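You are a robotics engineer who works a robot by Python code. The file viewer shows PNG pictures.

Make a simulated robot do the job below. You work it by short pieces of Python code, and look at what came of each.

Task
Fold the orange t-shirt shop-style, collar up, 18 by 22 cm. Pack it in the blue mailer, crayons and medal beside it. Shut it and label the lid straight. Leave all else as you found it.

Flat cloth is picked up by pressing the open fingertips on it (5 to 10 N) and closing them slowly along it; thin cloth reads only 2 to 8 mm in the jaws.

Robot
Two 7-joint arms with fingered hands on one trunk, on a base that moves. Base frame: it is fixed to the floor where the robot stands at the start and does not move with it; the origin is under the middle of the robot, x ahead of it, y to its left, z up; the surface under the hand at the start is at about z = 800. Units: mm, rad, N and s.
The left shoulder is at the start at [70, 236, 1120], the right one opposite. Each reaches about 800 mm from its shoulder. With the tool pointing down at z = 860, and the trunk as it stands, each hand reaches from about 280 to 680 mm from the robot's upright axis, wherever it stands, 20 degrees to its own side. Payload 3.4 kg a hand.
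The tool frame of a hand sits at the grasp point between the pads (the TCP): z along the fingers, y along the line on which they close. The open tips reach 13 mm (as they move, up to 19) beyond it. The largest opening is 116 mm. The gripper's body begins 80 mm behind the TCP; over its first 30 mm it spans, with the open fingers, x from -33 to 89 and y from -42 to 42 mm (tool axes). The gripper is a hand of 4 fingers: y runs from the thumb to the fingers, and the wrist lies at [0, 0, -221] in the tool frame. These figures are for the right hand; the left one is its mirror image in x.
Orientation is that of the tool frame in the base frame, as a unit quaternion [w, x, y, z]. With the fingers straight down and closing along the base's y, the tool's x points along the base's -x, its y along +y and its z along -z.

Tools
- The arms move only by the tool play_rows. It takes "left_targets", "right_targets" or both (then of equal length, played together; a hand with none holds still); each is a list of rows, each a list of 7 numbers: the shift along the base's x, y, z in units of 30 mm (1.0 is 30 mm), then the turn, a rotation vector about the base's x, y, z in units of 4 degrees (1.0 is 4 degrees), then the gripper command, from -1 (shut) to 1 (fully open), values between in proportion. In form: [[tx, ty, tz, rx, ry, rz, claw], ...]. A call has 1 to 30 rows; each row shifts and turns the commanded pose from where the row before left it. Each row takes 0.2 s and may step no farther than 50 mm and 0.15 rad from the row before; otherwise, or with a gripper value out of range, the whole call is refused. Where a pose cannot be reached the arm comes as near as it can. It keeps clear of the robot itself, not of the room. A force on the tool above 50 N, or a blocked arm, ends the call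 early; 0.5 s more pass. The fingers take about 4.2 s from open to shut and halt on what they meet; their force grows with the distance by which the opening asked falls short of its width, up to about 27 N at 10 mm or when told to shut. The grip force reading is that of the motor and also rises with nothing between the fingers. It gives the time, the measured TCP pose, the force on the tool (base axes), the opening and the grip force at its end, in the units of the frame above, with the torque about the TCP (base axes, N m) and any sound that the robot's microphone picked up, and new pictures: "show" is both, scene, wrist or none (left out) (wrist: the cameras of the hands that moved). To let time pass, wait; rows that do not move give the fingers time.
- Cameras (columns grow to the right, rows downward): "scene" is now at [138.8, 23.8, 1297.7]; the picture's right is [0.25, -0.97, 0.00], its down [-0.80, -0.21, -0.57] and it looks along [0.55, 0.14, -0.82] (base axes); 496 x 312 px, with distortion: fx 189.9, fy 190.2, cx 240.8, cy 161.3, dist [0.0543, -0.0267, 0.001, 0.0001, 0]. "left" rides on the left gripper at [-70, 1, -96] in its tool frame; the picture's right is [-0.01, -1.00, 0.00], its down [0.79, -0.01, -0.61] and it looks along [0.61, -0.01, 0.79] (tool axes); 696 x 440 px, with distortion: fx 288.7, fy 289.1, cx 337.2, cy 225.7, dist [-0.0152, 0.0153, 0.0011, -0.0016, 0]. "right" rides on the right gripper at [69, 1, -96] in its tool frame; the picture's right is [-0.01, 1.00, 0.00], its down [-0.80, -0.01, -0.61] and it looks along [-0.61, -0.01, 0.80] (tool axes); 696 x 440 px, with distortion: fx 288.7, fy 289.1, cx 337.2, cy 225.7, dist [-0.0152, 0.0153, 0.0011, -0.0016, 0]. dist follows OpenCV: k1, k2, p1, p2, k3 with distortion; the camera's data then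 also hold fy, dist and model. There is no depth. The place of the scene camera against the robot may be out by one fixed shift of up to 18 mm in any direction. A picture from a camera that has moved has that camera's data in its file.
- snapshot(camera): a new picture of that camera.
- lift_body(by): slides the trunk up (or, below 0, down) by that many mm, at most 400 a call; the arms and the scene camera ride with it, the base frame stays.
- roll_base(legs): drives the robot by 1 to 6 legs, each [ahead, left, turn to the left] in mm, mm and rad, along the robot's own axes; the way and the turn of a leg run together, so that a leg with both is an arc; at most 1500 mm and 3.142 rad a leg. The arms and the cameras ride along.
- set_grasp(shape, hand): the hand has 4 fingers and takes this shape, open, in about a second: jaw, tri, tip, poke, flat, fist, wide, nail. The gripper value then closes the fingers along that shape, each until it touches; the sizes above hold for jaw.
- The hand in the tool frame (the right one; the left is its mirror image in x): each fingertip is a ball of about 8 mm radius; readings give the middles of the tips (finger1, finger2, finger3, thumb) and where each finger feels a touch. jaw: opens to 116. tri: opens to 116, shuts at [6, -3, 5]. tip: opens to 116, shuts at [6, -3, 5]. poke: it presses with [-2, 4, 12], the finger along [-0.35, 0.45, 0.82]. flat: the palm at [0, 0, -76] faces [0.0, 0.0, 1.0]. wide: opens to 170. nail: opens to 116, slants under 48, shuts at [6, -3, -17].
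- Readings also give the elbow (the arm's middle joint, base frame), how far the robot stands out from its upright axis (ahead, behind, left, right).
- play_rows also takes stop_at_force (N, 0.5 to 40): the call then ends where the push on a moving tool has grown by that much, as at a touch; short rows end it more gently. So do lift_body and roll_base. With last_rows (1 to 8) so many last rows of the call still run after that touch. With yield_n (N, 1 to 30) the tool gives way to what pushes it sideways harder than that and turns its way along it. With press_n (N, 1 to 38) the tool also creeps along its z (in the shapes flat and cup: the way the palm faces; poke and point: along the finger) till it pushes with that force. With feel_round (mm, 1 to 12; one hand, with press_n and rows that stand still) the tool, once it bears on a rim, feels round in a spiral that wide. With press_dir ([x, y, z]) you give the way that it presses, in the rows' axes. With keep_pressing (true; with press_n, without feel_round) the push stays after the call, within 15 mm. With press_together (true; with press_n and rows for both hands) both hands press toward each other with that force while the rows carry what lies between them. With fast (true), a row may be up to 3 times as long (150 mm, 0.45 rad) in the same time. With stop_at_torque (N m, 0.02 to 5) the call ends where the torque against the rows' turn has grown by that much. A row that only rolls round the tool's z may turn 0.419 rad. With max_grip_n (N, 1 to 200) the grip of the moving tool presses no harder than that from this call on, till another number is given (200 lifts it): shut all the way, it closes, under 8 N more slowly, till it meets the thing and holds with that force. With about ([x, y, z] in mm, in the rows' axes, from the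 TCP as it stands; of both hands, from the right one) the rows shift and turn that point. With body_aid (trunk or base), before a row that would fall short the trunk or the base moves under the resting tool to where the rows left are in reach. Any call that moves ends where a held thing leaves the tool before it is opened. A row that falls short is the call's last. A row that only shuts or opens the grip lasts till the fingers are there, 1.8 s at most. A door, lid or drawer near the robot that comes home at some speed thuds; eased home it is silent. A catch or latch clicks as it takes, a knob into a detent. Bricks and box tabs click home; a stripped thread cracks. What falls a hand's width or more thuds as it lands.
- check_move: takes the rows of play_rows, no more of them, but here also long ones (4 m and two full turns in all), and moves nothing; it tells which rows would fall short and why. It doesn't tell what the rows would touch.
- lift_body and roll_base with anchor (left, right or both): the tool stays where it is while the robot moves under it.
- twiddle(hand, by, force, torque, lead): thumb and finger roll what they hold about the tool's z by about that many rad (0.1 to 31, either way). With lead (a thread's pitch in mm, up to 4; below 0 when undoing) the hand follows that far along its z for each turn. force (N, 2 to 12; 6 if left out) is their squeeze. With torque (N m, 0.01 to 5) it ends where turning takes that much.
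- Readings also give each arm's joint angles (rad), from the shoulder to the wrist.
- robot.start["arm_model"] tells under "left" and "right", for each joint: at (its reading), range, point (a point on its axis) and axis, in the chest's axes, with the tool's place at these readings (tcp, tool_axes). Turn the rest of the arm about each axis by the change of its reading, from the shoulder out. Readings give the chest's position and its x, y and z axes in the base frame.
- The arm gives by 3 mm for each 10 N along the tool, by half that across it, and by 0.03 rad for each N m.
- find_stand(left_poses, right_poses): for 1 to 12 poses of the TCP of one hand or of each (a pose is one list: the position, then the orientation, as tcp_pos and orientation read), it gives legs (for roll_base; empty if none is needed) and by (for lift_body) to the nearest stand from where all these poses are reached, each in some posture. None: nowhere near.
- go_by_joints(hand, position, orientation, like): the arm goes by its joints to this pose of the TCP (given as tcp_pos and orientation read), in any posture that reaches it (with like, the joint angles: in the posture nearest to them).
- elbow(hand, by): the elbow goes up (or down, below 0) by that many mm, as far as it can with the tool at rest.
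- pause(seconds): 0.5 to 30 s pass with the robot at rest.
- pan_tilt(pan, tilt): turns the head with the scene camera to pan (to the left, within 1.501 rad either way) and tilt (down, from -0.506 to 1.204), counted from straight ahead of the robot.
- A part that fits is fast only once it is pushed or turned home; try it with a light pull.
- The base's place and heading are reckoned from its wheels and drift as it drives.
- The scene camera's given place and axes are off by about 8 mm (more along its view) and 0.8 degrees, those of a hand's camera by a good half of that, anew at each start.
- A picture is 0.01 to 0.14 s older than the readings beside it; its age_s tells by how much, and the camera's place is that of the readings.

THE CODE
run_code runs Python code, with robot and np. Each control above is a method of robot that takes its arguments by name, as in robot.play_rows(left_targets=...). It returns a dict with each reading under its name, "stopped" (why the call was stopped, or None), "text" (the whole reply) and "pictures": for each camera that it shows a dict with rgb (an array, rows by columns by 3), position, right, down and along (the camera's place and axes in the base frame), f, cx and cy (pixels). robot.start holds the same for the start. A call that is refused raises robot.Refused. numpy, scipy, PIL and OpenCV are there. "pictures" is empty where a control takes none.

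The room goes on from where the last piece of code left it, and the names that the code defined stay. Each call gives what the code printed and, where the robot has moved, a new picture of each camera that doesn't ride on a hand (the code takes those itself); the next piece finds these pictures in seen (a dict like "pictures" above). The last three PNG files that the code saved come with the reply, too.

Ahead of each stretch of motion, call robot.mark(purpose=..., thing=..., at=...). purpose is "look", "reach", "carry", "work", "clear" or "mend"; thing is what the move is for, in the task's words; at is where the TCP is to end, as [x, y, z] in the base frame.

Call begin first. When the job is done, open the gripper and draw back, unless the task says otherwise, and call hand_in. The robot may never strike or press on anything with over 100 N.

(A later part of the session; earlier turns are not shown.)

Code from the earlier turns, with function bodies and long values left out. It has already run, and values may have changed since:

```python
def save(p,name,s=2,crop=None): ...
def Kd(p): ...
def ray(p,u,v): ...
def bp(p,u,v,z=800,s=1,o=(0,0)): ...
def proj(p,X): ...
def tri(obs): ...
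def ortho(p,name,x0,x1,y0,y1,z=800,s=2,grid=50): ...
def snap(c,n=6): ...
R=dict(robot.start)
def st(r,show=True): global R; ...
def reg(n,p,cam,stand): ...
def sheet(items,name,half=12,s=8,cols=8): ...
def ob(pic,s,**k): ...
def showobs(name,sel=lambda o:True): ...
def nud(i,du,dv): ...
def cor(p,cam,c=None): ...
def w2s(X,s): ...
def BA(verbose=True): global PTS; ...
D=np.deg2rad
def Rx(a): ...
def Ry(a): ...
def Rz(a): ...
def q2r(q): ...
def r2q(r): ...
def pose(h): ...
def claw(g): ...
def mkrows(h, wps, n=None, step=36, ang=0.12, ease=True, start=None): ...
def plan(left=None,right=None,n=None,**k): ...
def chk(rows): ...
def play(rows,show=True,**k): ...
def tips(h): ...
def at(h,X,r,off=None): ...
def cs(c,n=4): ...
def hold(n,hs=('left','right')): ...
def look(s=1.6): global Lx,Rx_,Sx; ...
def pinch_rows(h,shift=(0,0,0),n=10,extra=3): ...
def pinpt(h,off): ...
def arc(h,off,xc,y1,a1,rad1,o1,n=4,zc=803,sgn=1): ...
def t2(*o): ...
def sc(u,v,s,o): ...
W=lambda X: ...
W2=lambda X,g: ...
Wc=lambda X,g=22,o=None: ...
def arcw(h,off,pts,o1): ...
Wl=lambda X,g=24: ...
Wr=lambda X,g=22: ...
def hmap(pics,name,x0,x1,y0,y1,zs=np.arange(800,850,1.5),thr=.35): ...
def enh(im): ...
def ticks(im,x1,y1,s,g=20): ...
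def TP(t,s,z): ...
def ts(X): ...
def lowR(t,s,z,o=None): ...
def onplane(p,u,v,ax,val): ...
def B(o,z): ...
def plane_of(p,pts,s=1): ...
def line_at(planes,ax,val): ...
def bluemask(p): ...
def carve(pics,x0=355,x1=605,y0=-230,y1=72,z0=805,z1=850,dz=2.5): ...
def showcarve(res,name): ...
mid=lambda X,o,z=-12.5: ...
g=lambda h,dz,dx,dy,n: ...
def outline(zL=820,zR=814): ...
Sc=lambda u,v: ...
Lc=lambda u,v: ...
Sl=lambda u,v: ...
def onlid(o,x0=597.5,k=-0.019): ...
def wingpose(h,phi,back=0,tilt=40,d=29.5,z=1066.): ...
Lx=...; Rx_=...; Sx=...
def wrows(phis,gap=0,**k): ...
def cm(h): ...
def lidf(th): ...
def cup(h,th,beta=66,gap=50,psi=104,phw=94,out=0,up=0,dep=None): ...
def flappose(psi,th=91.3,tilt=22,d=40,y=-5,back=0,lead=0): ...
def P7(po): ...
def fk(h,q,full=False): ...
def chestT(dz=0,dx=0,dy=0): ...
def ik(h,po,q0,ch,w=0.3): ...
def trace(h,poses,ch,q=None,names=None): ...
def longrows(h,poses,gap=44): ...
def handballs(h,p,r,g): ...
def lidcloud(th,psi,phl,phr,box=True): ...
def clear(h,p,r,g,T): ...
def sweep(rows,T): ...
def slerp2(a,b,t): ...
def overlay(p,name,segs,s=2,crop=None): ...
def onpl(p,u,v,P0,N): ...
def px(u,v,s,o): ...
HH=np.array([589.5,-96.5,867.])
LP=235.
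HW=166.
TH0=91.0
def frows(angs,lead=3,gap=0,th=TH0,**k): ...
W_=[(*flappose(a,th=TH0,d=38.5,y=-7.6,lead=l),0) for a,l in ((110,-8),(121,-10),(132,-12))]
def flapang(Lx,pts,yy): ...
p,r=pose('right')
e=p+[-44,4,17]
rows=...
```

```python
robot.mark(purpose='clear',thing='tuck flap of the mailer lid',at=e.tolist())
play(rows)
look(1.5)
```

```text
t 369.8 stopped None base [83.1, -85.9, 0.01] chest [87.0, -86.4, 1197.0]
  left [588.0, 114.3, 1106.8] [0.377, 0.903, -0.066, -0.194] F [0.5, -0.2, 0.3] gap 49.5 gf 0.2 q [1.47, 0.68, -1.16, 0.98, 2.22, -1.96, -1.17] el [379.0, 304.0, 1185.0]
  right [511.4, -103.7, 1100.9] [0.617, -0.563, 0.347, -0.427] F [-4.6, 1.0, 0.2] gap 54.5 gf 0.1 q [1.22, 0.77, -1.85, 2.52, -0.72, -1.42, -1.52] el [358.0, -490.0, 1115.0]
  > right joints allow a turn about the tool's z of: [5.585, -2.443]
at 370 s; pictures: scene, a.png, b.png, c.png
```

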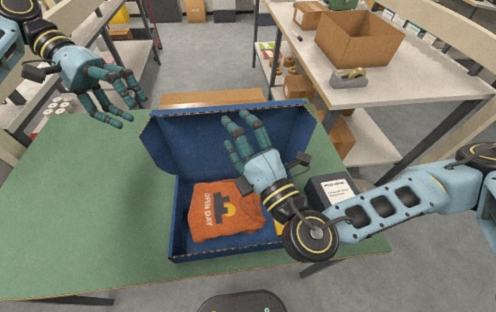

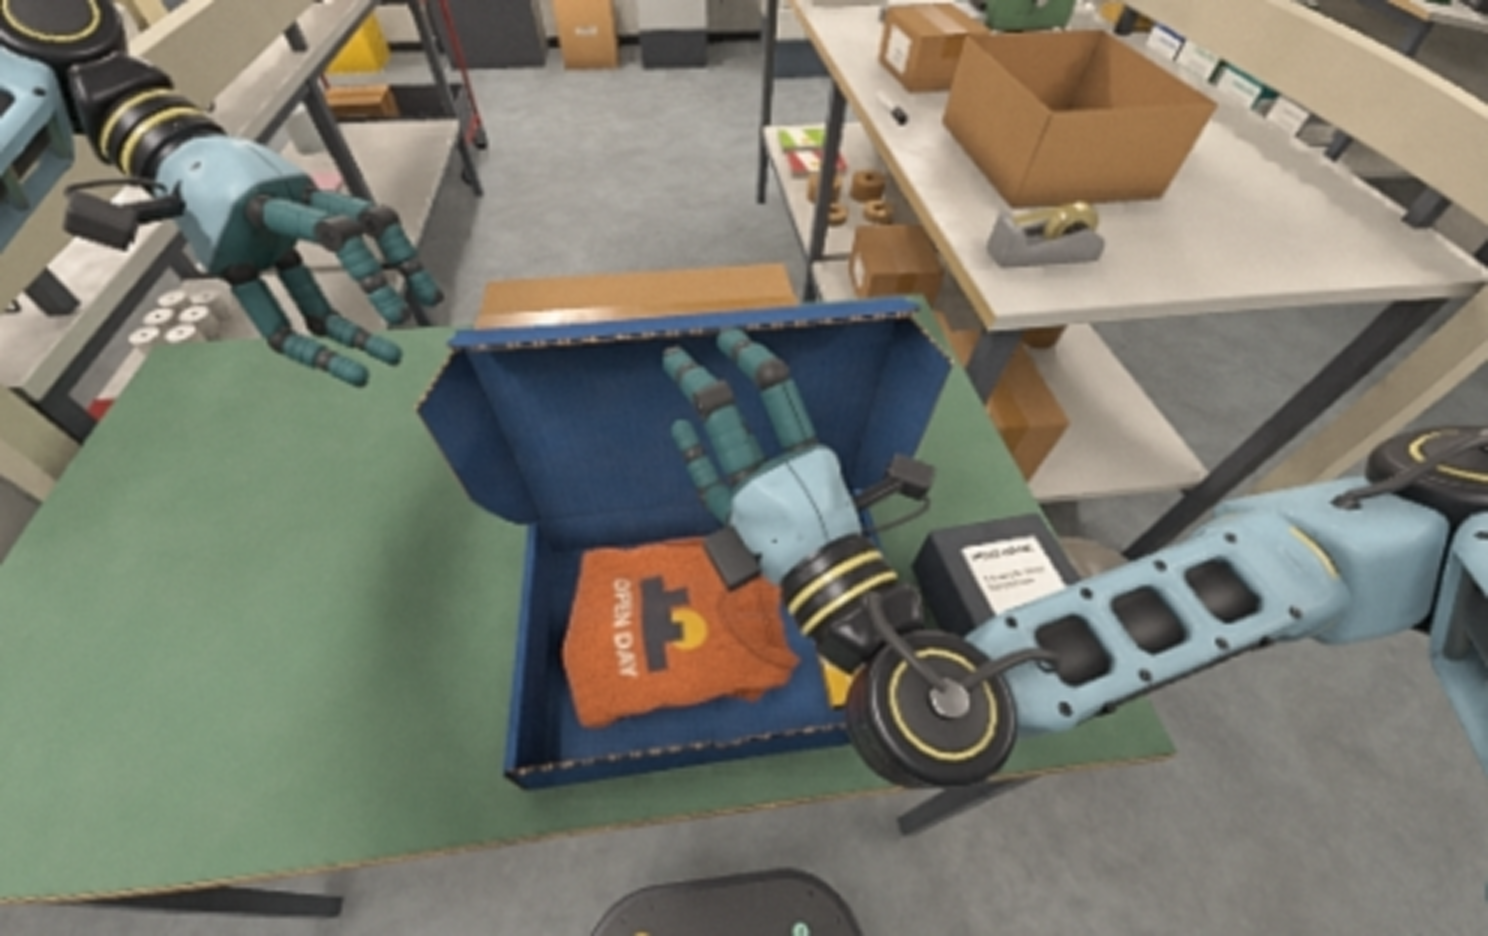

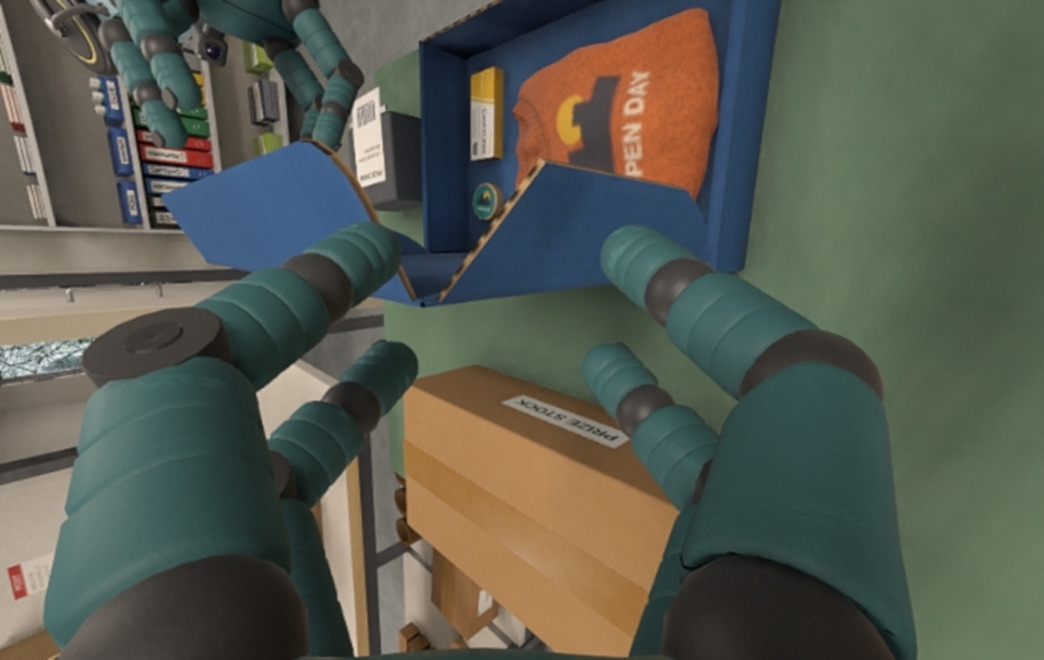

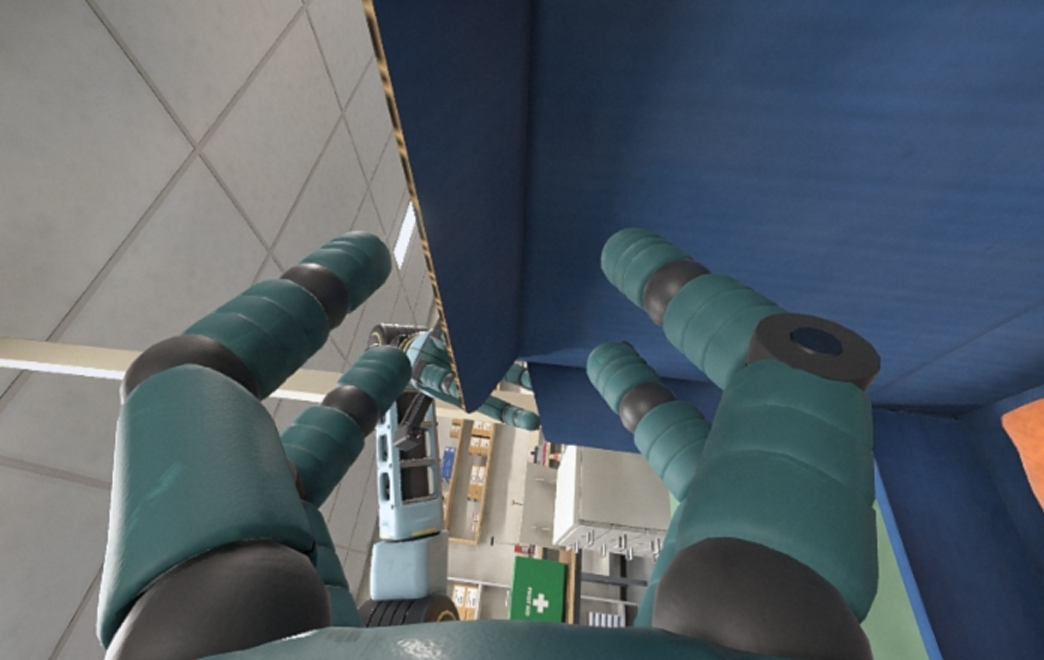

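```python
print(flapang(Lx,[(415,300),(355,190)],66))
for dz in (40,50,60,70,80): print(dz,clear('right',pose('right')[0]+[0,0,dz],pose('right')[1],54,lidcloud(TH0,65,60,60)))
robot.mark(purpose='reach',thing='front corners of the mailer lid',at=cup('right',91,psi=70)[0].tolist())
st(robot.lift_body(by=120,anchor='left'))
look(1.5)
```

```text
([array([ 588.6,   66. , 1101.5]), array([ 553.3,   66. , 1122.3])], 59.5)
40 (14.5, 33)
50 (7.4, 33)
60 (4.5, 33)
70 (8.0, 33)
80 (13.2, 35)
t 372.1 stopped None base [83.1, -85.9, 0.01] chest [87.2, -86.3, 1316.8]
  left [587.7, 114.2, 1105.9] [0.377, 0.903, -0.067, -0.194] F [0.1, 0.0, -0.2] gap 49.5 gf 0.1 q [1.27, 0.68, -1.22, 0.97, 2.14, -1.8, -1.38] el [372.0, 303.0, 1259.0]
  right [511.4, -104.0, 1219.8] [0.617, -0.563, 0.347, -0.427] F [-4.2, 0.7, 0.6] gap 54.5 gf 0.0 q [1.22, 0.77, -1.85, 2.52, -0.72, -1.42, -1.52] el [358.0, -490.0, 1235.0]
at 372 s; pictures: scene, a.png, b.png, c.png
```

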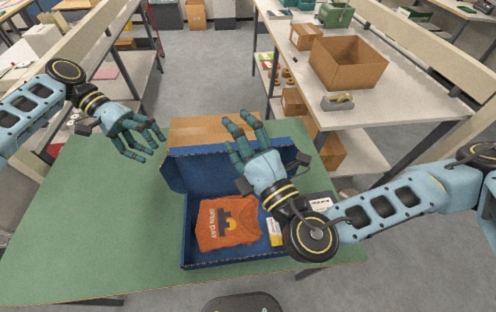

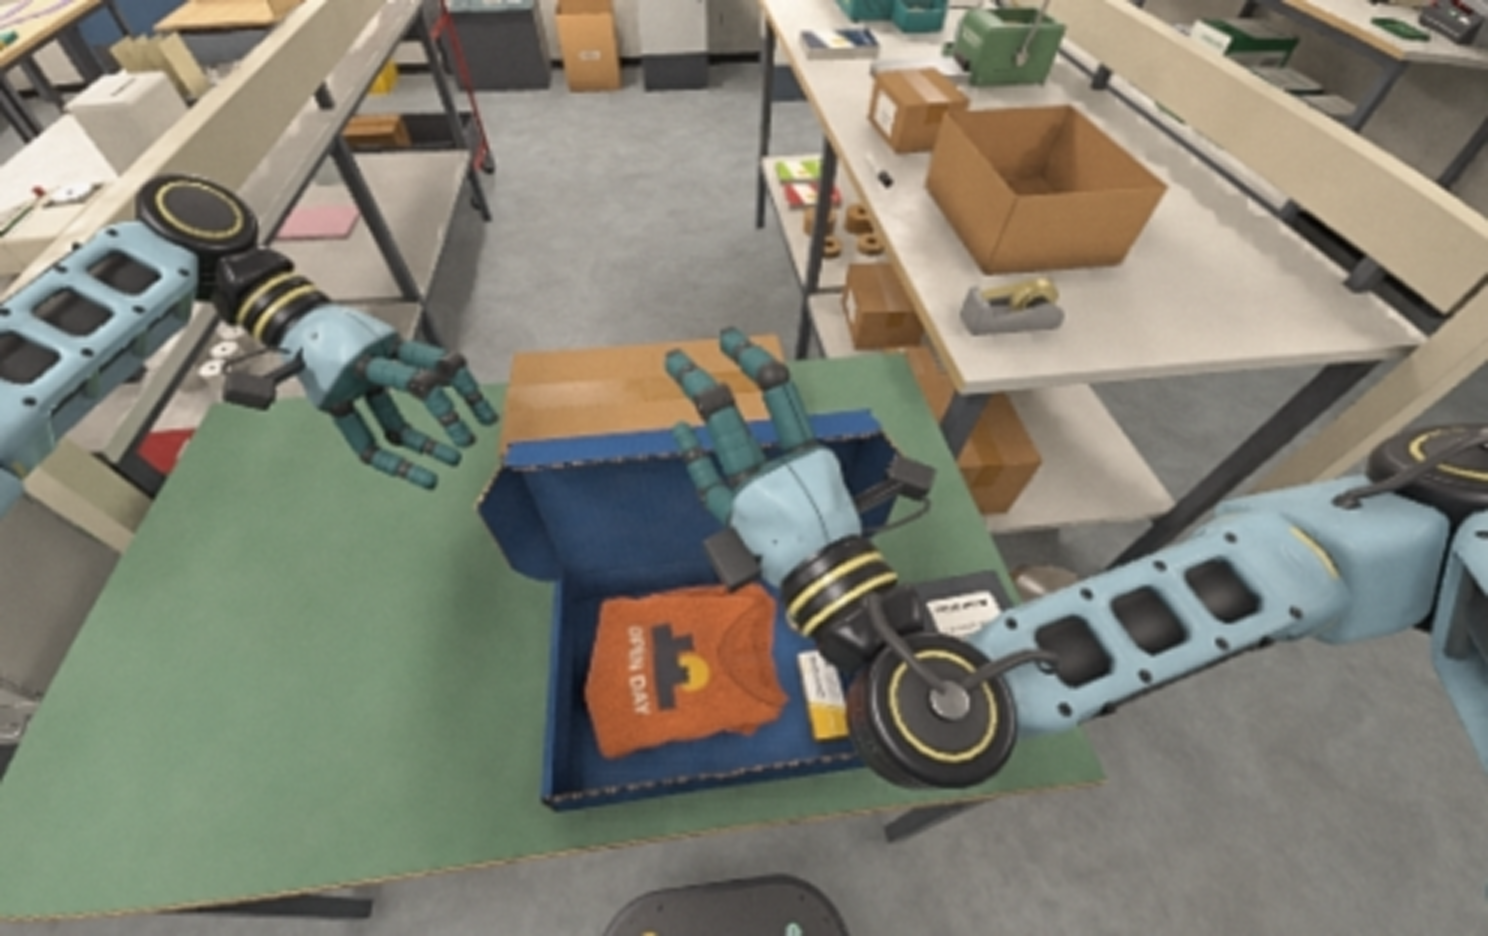

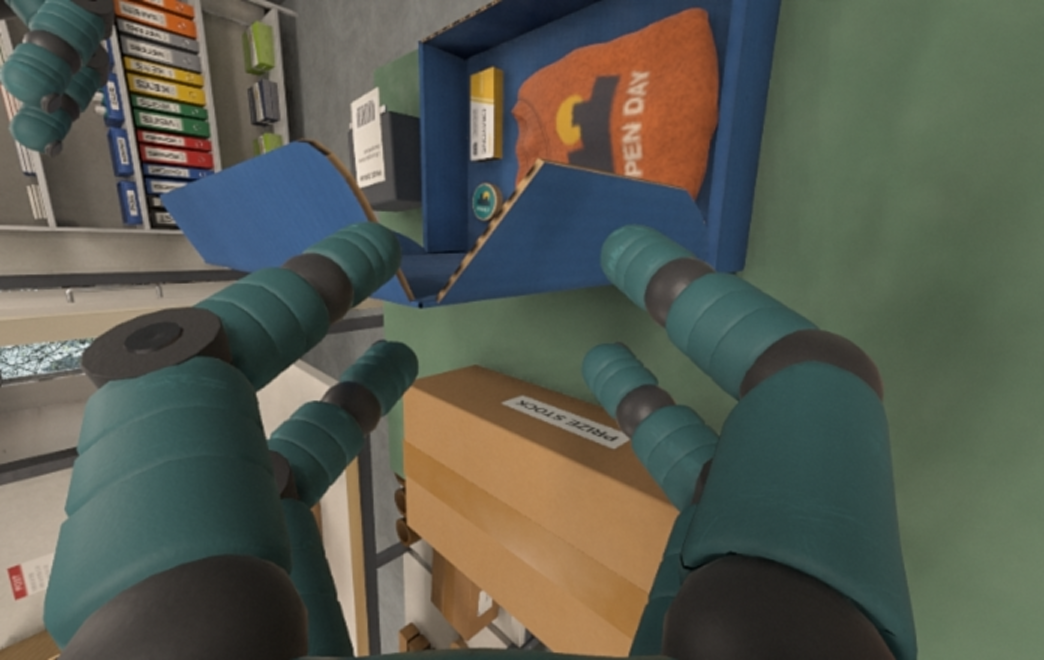

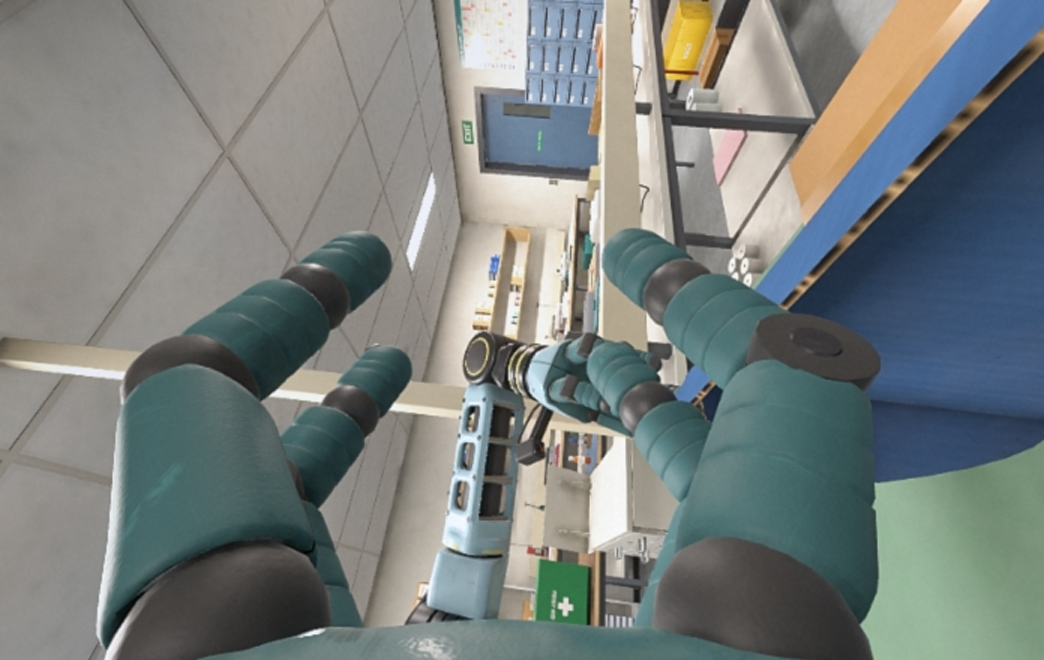

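```python
G=66
def cupx(h,th,dy=0,du=0,dn=0,psi=107,phw=107):
    s=1 if h=='left' else -1
    P,o=cup(h,th,gap=G,psi=psi,phw=phw);u,y,n=lidf(th)
    return P+s*y*dy+u*du+n*dn,o
T1=lidcloud(TH0,60,60,60)
for h in ('left','right'):
    for dy,du in ((45,32),(36,30),(25,28),(0,28)): print(h,dy,du,np.round(cupx(h,TH0,dy,du,3)[0]),clear(h,*cupx(h,TH0,dy,du,3),G,T1),clear(h,*cupx(h,TH0,dy,du,3),G,lidcloud(TH0,60,110,110)))
aR=cupx('right',TH0,40,30,3);aL=cupx('left',TH0,40,30,3)
p,r=pose('right')
rows=plan(right=[([548,-180,1215],slerp2(r,aR[1],.35),G),([580,-265,1185],slerp2(r,aR[1],.75),G),(aR[0]+[0,-8,22],slerp2(r,aR[1],.95),G),(*aR,G)],left=[(*aL,G)],ang=0.13)
sweep(rows,T1);r_=chk(rows)
```

```text
left 45 32 [ 585.   85. 1105.] (9.1, 11) (9.1, 11)
left 36 30 [ 585.   76. 1103.] (7.3, 11) (7.3, 11)
left 25 28 [ 586.   65. 1101.] (3.0, 0) (5.6, 11)
left 0 28 [ 586.   40. 1101.] (-7.3, 2) (0.2, 0)
right 45 32 [ 597. -278. 1105.] (9.1, 33) (9.1, 33)
right 36 30 [ 596. -269. 1103.] (7.3, 33) (7.3, 33)
right 25 28 [ 596. -258. 1101.] (3.0, 22) (5.6, 33)
right 0 28 [ 595. -233. 1101.] (-7.3, 24) (0.2, 22)
left [19.4, 18.5, 17.7, 17.0, 16.2, 14.9, 13.7, 12.5, 11.4, 10.4, 9.5, 8.8, 8.1, 7.6, 7.3, 7.1, 7.1, 7.2, 7.1, 7.3, 7.2, 7.3, 7.3, 7.3]
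right [37.1, 36.8, 37.2, 37.9, 38.3, 38.4, 38.8, 39.9, 41.5, 43.4, 45.1, 46.7, 48.0, 49.0, 49.6, 49.7, 49.4, 48.7, 44.8, 38.0, 30.2, 22.8, 13.8, 7.3]
check 24 rows: right hand would fall short: row 1, 2, 3, 4, 5, 6, 7, 8, 9, 10, 11, 12, 13, 14, 15 (row 1: joint 4 at its end (1 is at the shoulder); short by 4.0 mm and 0.035 rad; another posture of the arm reaches the last pose; with body_aid the robot looks for a place from which the rows are in reach)
left fingertips at the last pose, as now bent (base frame): [[567.0, 60.0, 1130.0], [602.0, 50.0, 1119.0], [600.0, 96.0, 1073.0], [565.0, 105.0, 1084.0]]
right fingertips at the last pose, as now bent (base frame): [[576.0, -251.0, 1131.0], [610.0, -239.0, 1120.0], [612.0, -290.0, 1070.0], [577.0, -301.0, 1081.0]]
at 372 s; pictures: scene
```

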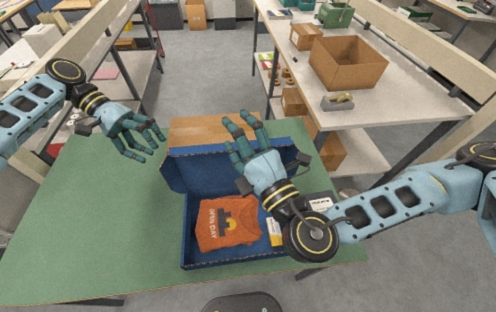

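```python
def wristpath(h,goal,ts,lift=0,gap=None,pw=1.0):
    p,r=pose(h);w0=p-r.apply([0,0,221]);w1=goal[0]-goal[1].apply([0,0,221]);W=[]
    for t in ts:
        o=slerp2(r,goal[1],t);tt=t**pw;W.append((w0+(w1-w0)*tt+o.apply([0,0,221])+[0,0,lift*np.sin(np.pi*t)],o,gap))
    return W
W=wristpath('right',(aR[0]+[0,-6,16],aR[1]),(.2,.4,.6,.8,1),lift=45,gap=G)
print([np.round(w[0]).tolist() for w in W])
rows=plan(right=W+[(*aR,G)],left=[(*aL,G)],ang=0.14)
sweep(rows,T1);r_=chk(rows)
```

```text
[[592.0, -187.0, 1165.0], [617.0, -246.0, 1107.0], [606.0, -276.0, 1071.0], [588.0, -283.0, 1074.0], [596.0, -279.0, 1119.0]]
left [19.3, 18.4, 17.6, 16.9, 15.9, 14.6, 13.3, 12.1, 11.0, 10.0, 9.2, 8.4, 7.8, 7.4, 7.1, 7.1, 7.2, 7.1, 7.2, 7.2, 7.3, 7.3, 7.3]
right [25.6, 6.9, -6.2, -9.4, -9.7, -9.0, -8.9, -11.1, -10.9, -11.5, -11.5, -11.5, -10.7, -10.8, -8.1, -10.8, -10.0, -8.8, -9.4, -7.7, 8.2, 20.5, 7.3]
check 23 rows: every row is in reach
left fingertips at the last pose, as now bent (base frame): [[568.0, 61.0, 1130.0], [602.0, 51.0, 1119.0], [600.0, 97.0, 1073.0], [565.0, 107.0, 1084.0]]
right fingertips at the last pose, as now bent (base frame): [[576.0, -251.0, 1131.0], [610.0, -239.0, 1119.0], [611.0, -290.0, 1070.0], [577.0, -301.0, 1081.0]]
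at 372 s; pictures: scene
```

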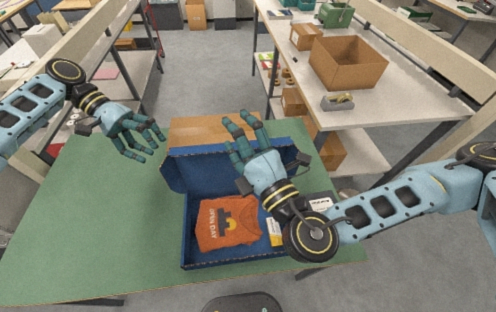

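```python
p,r=pose('right')
W=[([575,-145,1208],slerp2(r,aR[1],.14),G),([628,-215,1188],slerp2(r,aR[1],.38),G),([630,-275,1163],slerp2(r,aR[1],.65),G),([608,-288,1135],slerp2(r,aR[1],.9),G),(*aR,G)]
for w in W: wr=np.array(w[0])-w[1].apply([0,0,221]);print(np.round(wr),round(np.linalg.norm(wr-[157,-323,1317])))
rows=plan(right=W,left=[(*aL,G)],ang=0.14)
sweep(rows,T1);r_=chk(rows)
```

```text
[ 366. -205. 1246.] 250
[ 467. -252. 1335.] 319
[ 589. -335. 1372.] 435
[ 676. -403. 1311.] 525
[ 693. -413. 1244.] 549
left [19.3, 18.4, 17.6, 16.9, 15.9, 14.6, 13.3, 12.1, 11.0, 10.0, 9.2, 8.4, 7.8, 7.4, 7.1, 7.1, 7.2, 7.1, 7.2, 7.2, 7.3, 7.3, 7.3]
right [29.5, 19.4, 14.0, 12.0, 13.3, 16.6, 21.0, 25.1, 25.8, 26.0, 26.9, 28.6, 30.5, 30.9, 31.7, 32.3, 32.5, 32.1, 31.0, 28.7, 23.8, 13.9, 7.3]
check 23 rows: every row is in reach
left fingertips at the last pose, as now bent (base frame): [[568.0, 61.0, 1130.0], [602.0, 51.0, 1119.0], [600.0, 97.0, 1073.0], [565.0, 107.0, 1084.0]]
right fingertips at the last pose, as now bent (base frame): [[577.0, -251.0, 1131.0], [611.0, -239.0, 1120.0], [612.0, -290.0, 1070.0], [578.0, -301.0, 1081.0]]
at 372 s; pictures: scene
```

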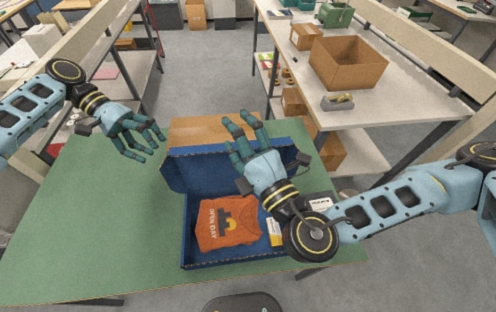

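```python
W[0]=([575,-145,1218],W[0][1],G);W[1]=([630,-215,1195],W[1][1],G)
rows=plan(right=W,left=[(*aL,G)],ang=0.14)
r_=chk(rows)
if 'every row' in r_['text']:
    robot.mark(purpose='reach',thing='front corners of the mailer lid',at=aR[0].tolist())
    play(rows);look(1.5)
```

```text
check 23 rows: every row is in reach
left fingertips at the last pose, as now bent (base frame): [[568.0, 61.0, 1130.0], [602.0, 51.0, 1119.0], [600.0, 97.0, 1073.0], [565.0, 107.0, 1084.0]]
right fingertips at the last pose, as now bent (base frame): [[577.0, -251.0, 1131.0], [611.0, -239.0, 1119.0], [612.0, -290.0, 1070.0], [578.0, -301.0, 1081.0]]
t 378.0 stopped None base [83.1, -85.9, 0.01] chest [88.2, -86.9, 1315.8]
  left [585.8, 81.0, 1104.6] [0.377, 0.903, -0.064, -0.199] F [-0.1, 0.7, -0.1] gap 64.2 gf 0.1 q [1.26, 0.65, -1.21, 1.03, 2.14, -1.75, -1.3] el [375.0, 297.0, 1253.0]
  right [596.7, -273.6, 1103.4] [-0.206, -0.09, 0.9, 0.373] F [-2.6, -0.8, 0.3] gap 65.5 gf 0.0 q [1.26, 0.62, -1.18, 0.89, 2.09, -1.86, -1.41] el [388.0, -457.0, 1254.0]
  > left joints allow a turn about the tool's z of: [1.745, -4.538]
  > right joints allow a turn about the tool's z of: [4.538, -1.571]
at 378 s; pictures: scene, a.png, b.png, c.png
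```

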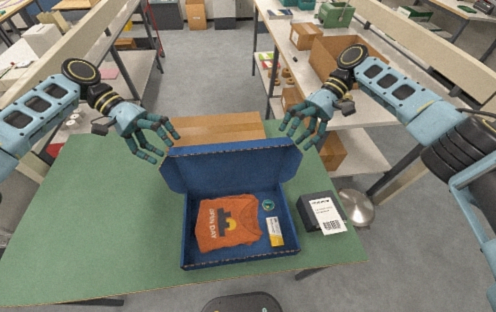

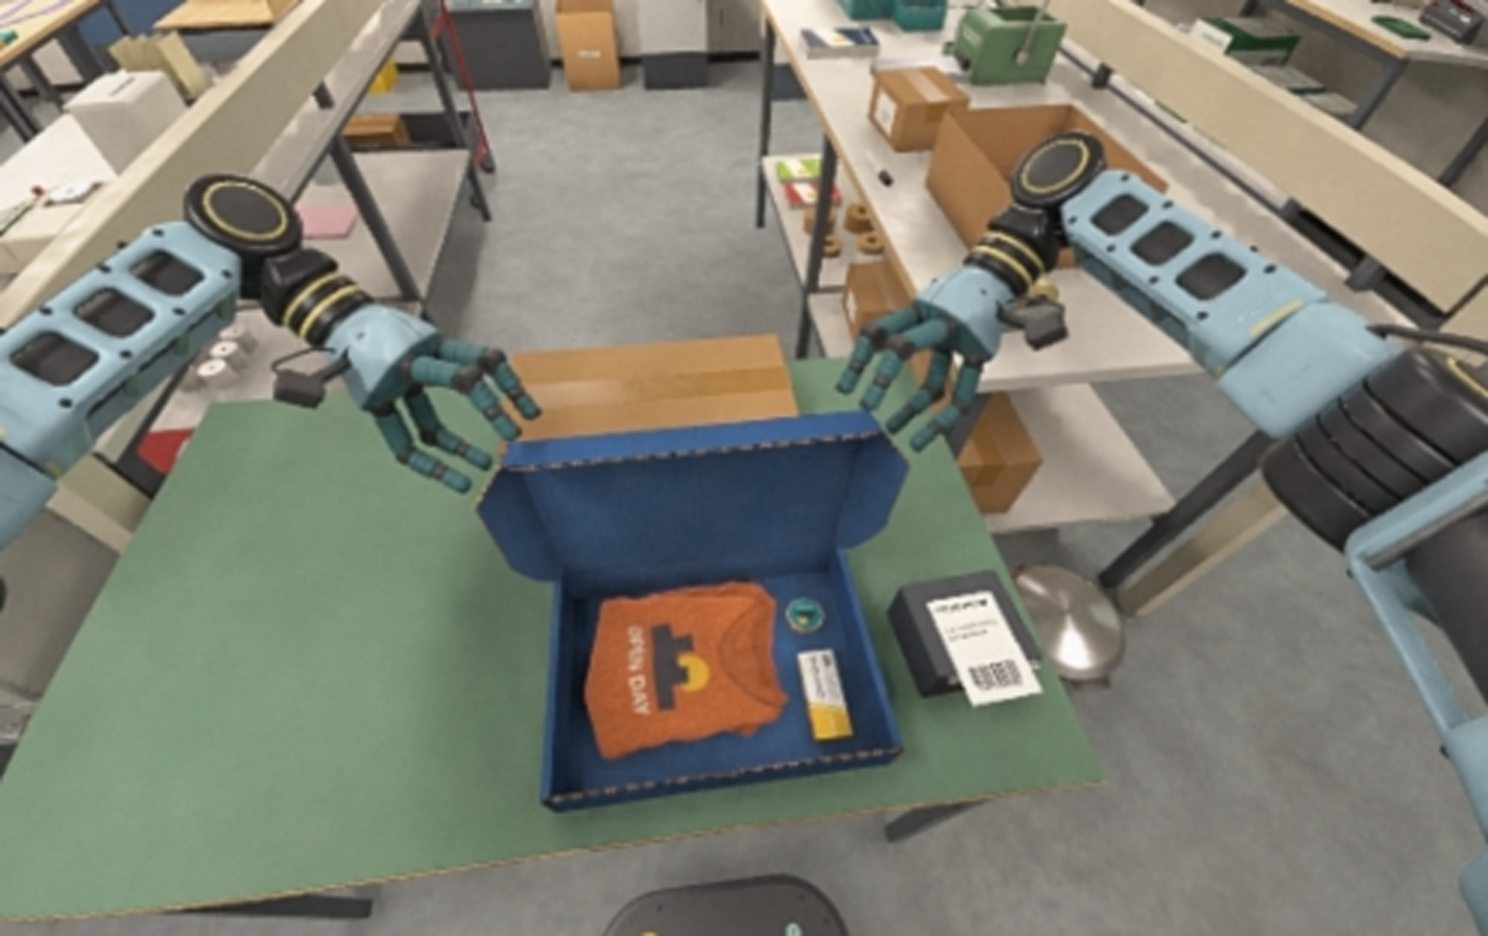

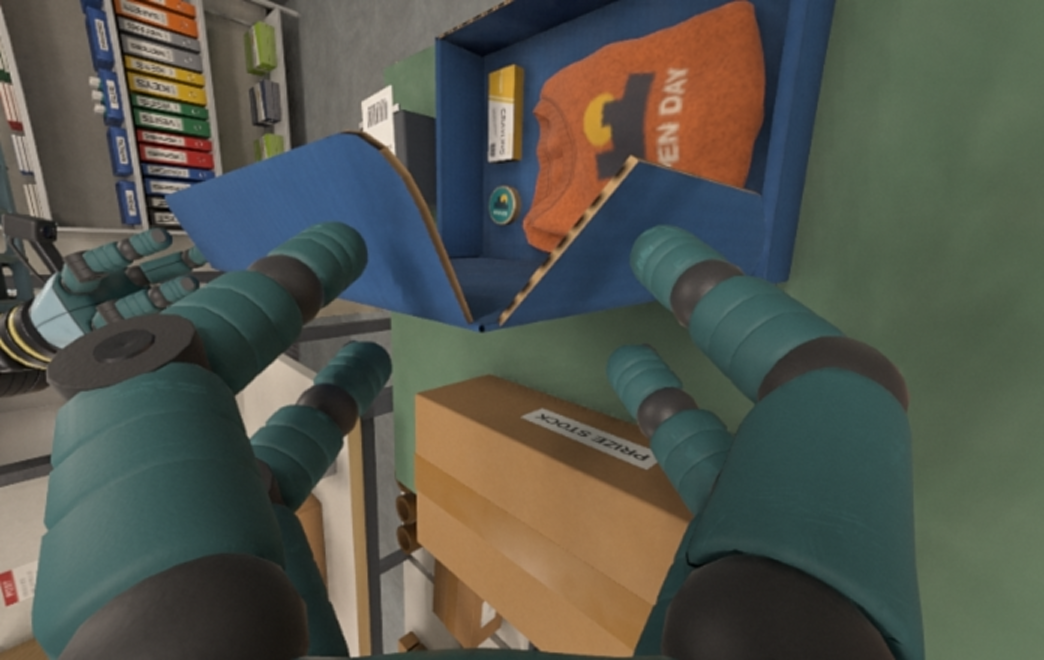

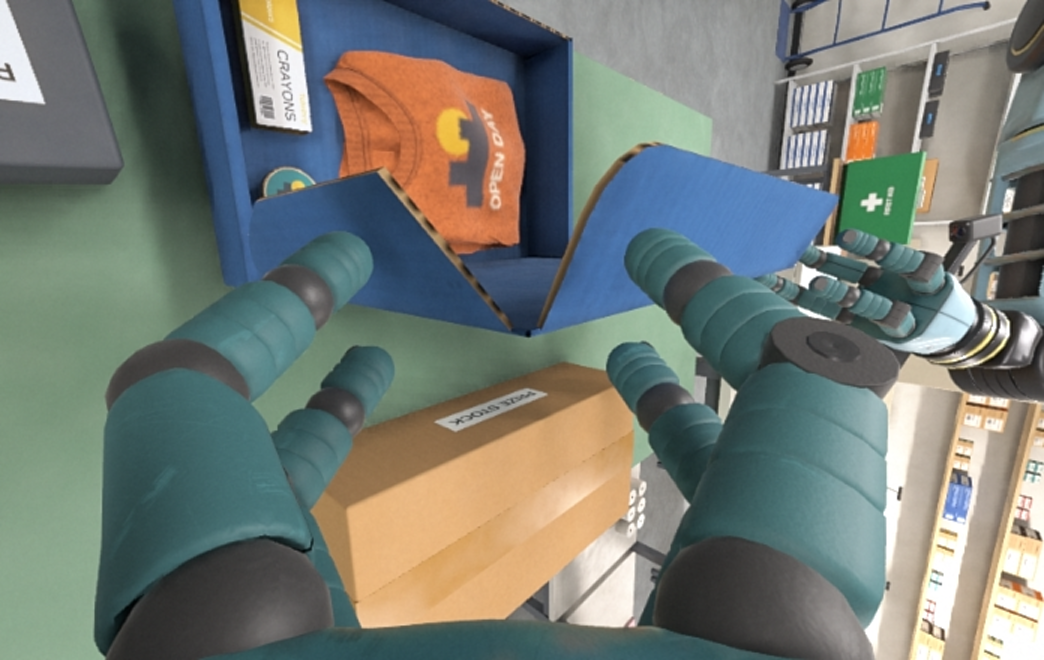

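```python
u,y,n=lidf(TH0)
for s,p,a,b in ((1,Lx,482,327),(-1,Rx_,529,332)):
    C=HH+LP*u+s*HW*y
    print('model',C.round(1),(proj(p,C)+.5)*1.5-.5,'seen at z',bp(p,a,b,1102,1.5))
print(tri([(Rx_,529,332,1.5),(Sx,871,412,3)]),tri([(Lx,482,327,1.5),(Sx,508,446,3)]))
print('R tip',tri([(Rx_,383,170,1.5),(Sx,908,461,3)]),'L tip',tri([(Lx,634,157,1.5),(Sx,476,510,3)]))
print('front L',tri([(Sx,543,801,3),(Rx_,572,38,1.5)]),'front R',tri([(Sx,902,750,3),(Lx,436,39,1.5)]))
print('back corners',bp(Lx,764,280,868,1.5),bp(Rx_,224,284,868,1.5))
def boxsegs(th,psi,ph=90):
    u,y,n=lidf(th);u0,_,n0=lidf(0);f=u*np.cos(D(psi))-n*np.sin(D(psi));S=[]
    C=HH+LP*u;S+=[(C-HW*y,C+HW*y),(C+58*f-150*y,C+58*f+150*y)]
    for s in (1,-1):
        S+=[(HH+s*HW*y,C+s*HW*y)]
        w=s*y*np.cos(D(ph))-n*np.sin(D(ph));S+=[(HH+s*HW*y+227*u,HH+s*HW*y+207*u+55*w),(HH+s*HW*y+100*u+55*w,HH+s*HW*y+207*u+55*w)]
        for l in (168.5,177): S+=[(HH+s*l*y+[0,0,1],HH+s*l*y+241*u0+[0,0,1])]
    for l in (238,241): S+=[(HH+l*u0-177*y-[0,0,1],HH+l*u0+177*y-[0,0,1])]
    return S
overlay(Sx,'a.png',boxsegs(TH0,60,60),5,(140,120,320,285));overlay(Lx,'b.png',boxsegs(TH0,60,60),2,(90,0,600,260));overlay(Rx_,'c.png',boxsegs(TH0,60,60),2,(90,0,600,260))
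```

```text
model [ 588.4   69.5 1102. ] [478.329 324.342] seen at z [ 588.9   71.2 1102. ]
model [ 598.8 -262.3 1102. ] [519.432 332.907] seen at z [ 599.1 -258.1 1102. ]
(array([ 597.6, -259.6, 1102. ]), [1.7, 1.7]) (array([ 588.7,   70.1, 1100.3]), [0.8, 0.8])
R tip (array([ 553.3, -289.3, 1077.2]), [0.9, 0.9]) L tip (array([ 540.3,   98.9, 1073.8]), [0.3, 0.3])
front L (array([344.3,  73.2, 868.5]), [0.9, 0.9]) front R (array([ 355.9, -278. ,  864. ]), [0.0, 0.0])
back corners [582.8  84.5 868. ] [ 592.5 -286.4  868. ]
at 378 s; pictures: a.png, b.png, c.png
```

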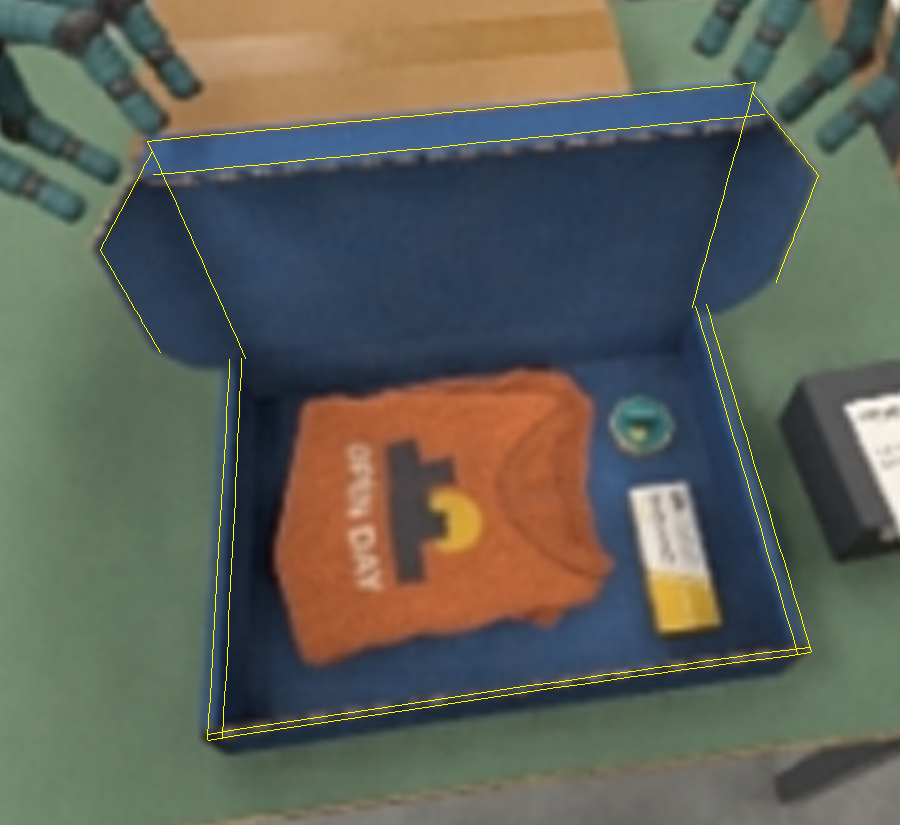

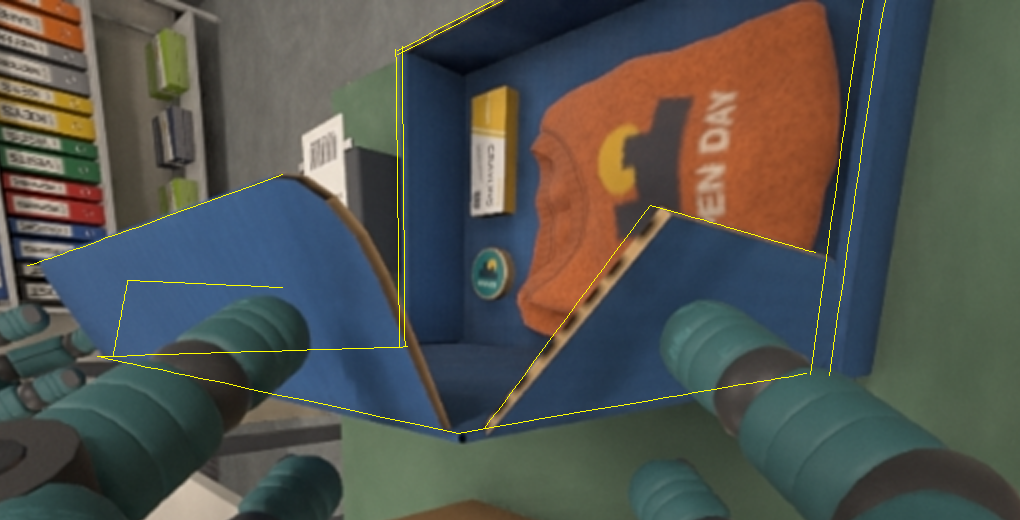

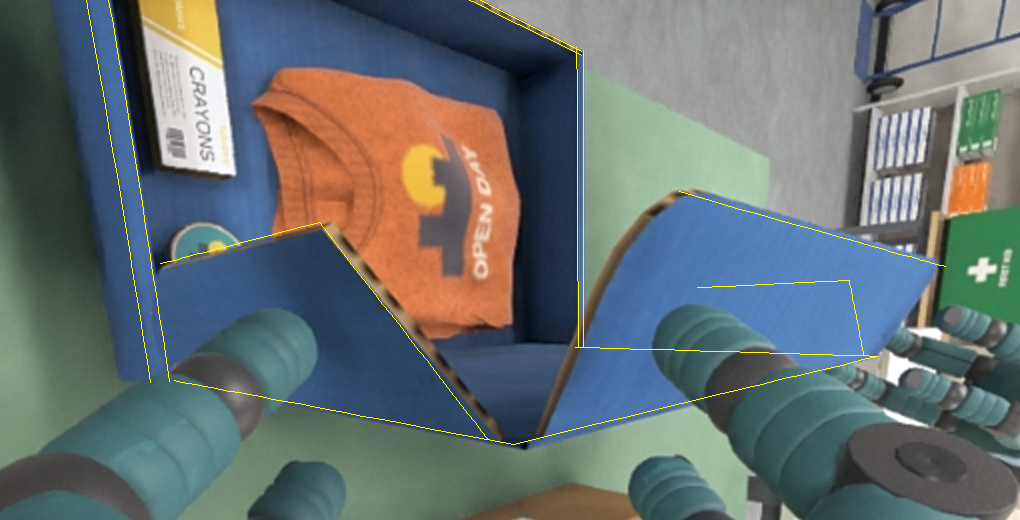

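```python
HH=np.array([589.6,-94.5,867.]);HW=165.
def both(seq,**k):
    return plan(left=[(*cupx('left',*a),G) for a in seq],right=[(*cupx('right',*a),G) for a in seq],**k)
rows=both([(TH0,22,29,2),(TH0,4,26,2),(TH0,0,14,1),(TH0,0,0,0)],step=9,ease=False)
r_=chk(rows)
F0={h:np.array(R[h+'_force']) for h in ('left','right')}
def rep():
    for h in ('left','right'):
        p,r=pose(h);print(h,'dF',np.round(np.array(R[h+'_force'])-F0[h],1),'touch',[None if t is None or isinstance(t,str) else np.round(p+r.apply(np.array(t,float))).tolist() for t in R[h+'_touch']])
robot.mark(purpose='work',thing='wings and tuck flap of the mailer lid',at=cupx('right',TH0)[0].tolist())
play(rows);rep();look(1.5)
```

```text
check 8 rows: every row is in reach
left fingertips at the last pose, as now bent (base frame): [[565.0, 15.0, 1105.0], [600.0, 6.0, 1093.0], [597.0, 63.0, 1037.0], [562.0, 73.0, 1047.0]]
right fingertips at the last pose, as now bent (base frame): [[572.0, -203.0, 1105.0], [606.0, -191.0, 1093.0], [607.0, -250.0, 1036.0], [573.0, -262.0, 1047.0]]
t 380.3 stopped None base [83.1, -85.9, 0.01] chest [86.0, -86.9, 1315.9]
  left [581.7, 42.5, 1075.6] [0.376, 0.904, -0.063, -0.195] F [-0.2, 5.2, 5.6] gap 66.0 gf 0.1 q [1.2, 0.59, -1.21, 1.06, 2.1, -1.66, -1.28] el [379.0, 282.0, 1237.0]
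  right [590.2, -231.3, 1076.5] [-0.208, -0.093, 0.901, 0.369] F [-3.1, -7.6, 7.3] gap 65.3 gf 0.0 q [1.2, 0.56, -1.17, 0.93, 2.05, -1.77, -1.37] el [391.0, -442.0, 1238.0]
  > left_touch: [[-16.8, 38.2, 8.4], -, -, [-15.2, -37.4, 8.2]]
  > right_touch: [[16.6, 38.7, 8.1], -, [-13.9, -44.4, 13.0], [16.1, -37.0, 7.6]]
  > left joints allow a turn about the tool's z of: [1.745, -4.538]
  > right joints allow a turn about the tool's z of: [4.538, -1.571]
left dF [-0.1  4.5  5.7] touch [[564.0, 14.0, 1102.0], None, None, [563.0, 68.0, 1049.0]]
right dF [-0.5 -6.8  7. ] touch [[571.0, -204.0, 1104.0], None, [598.0, -250.0, 1033.0], [573.0, -258.0, 1051.0]]
at 380 s; pictures: scene, a.png, b.png, c.png
```

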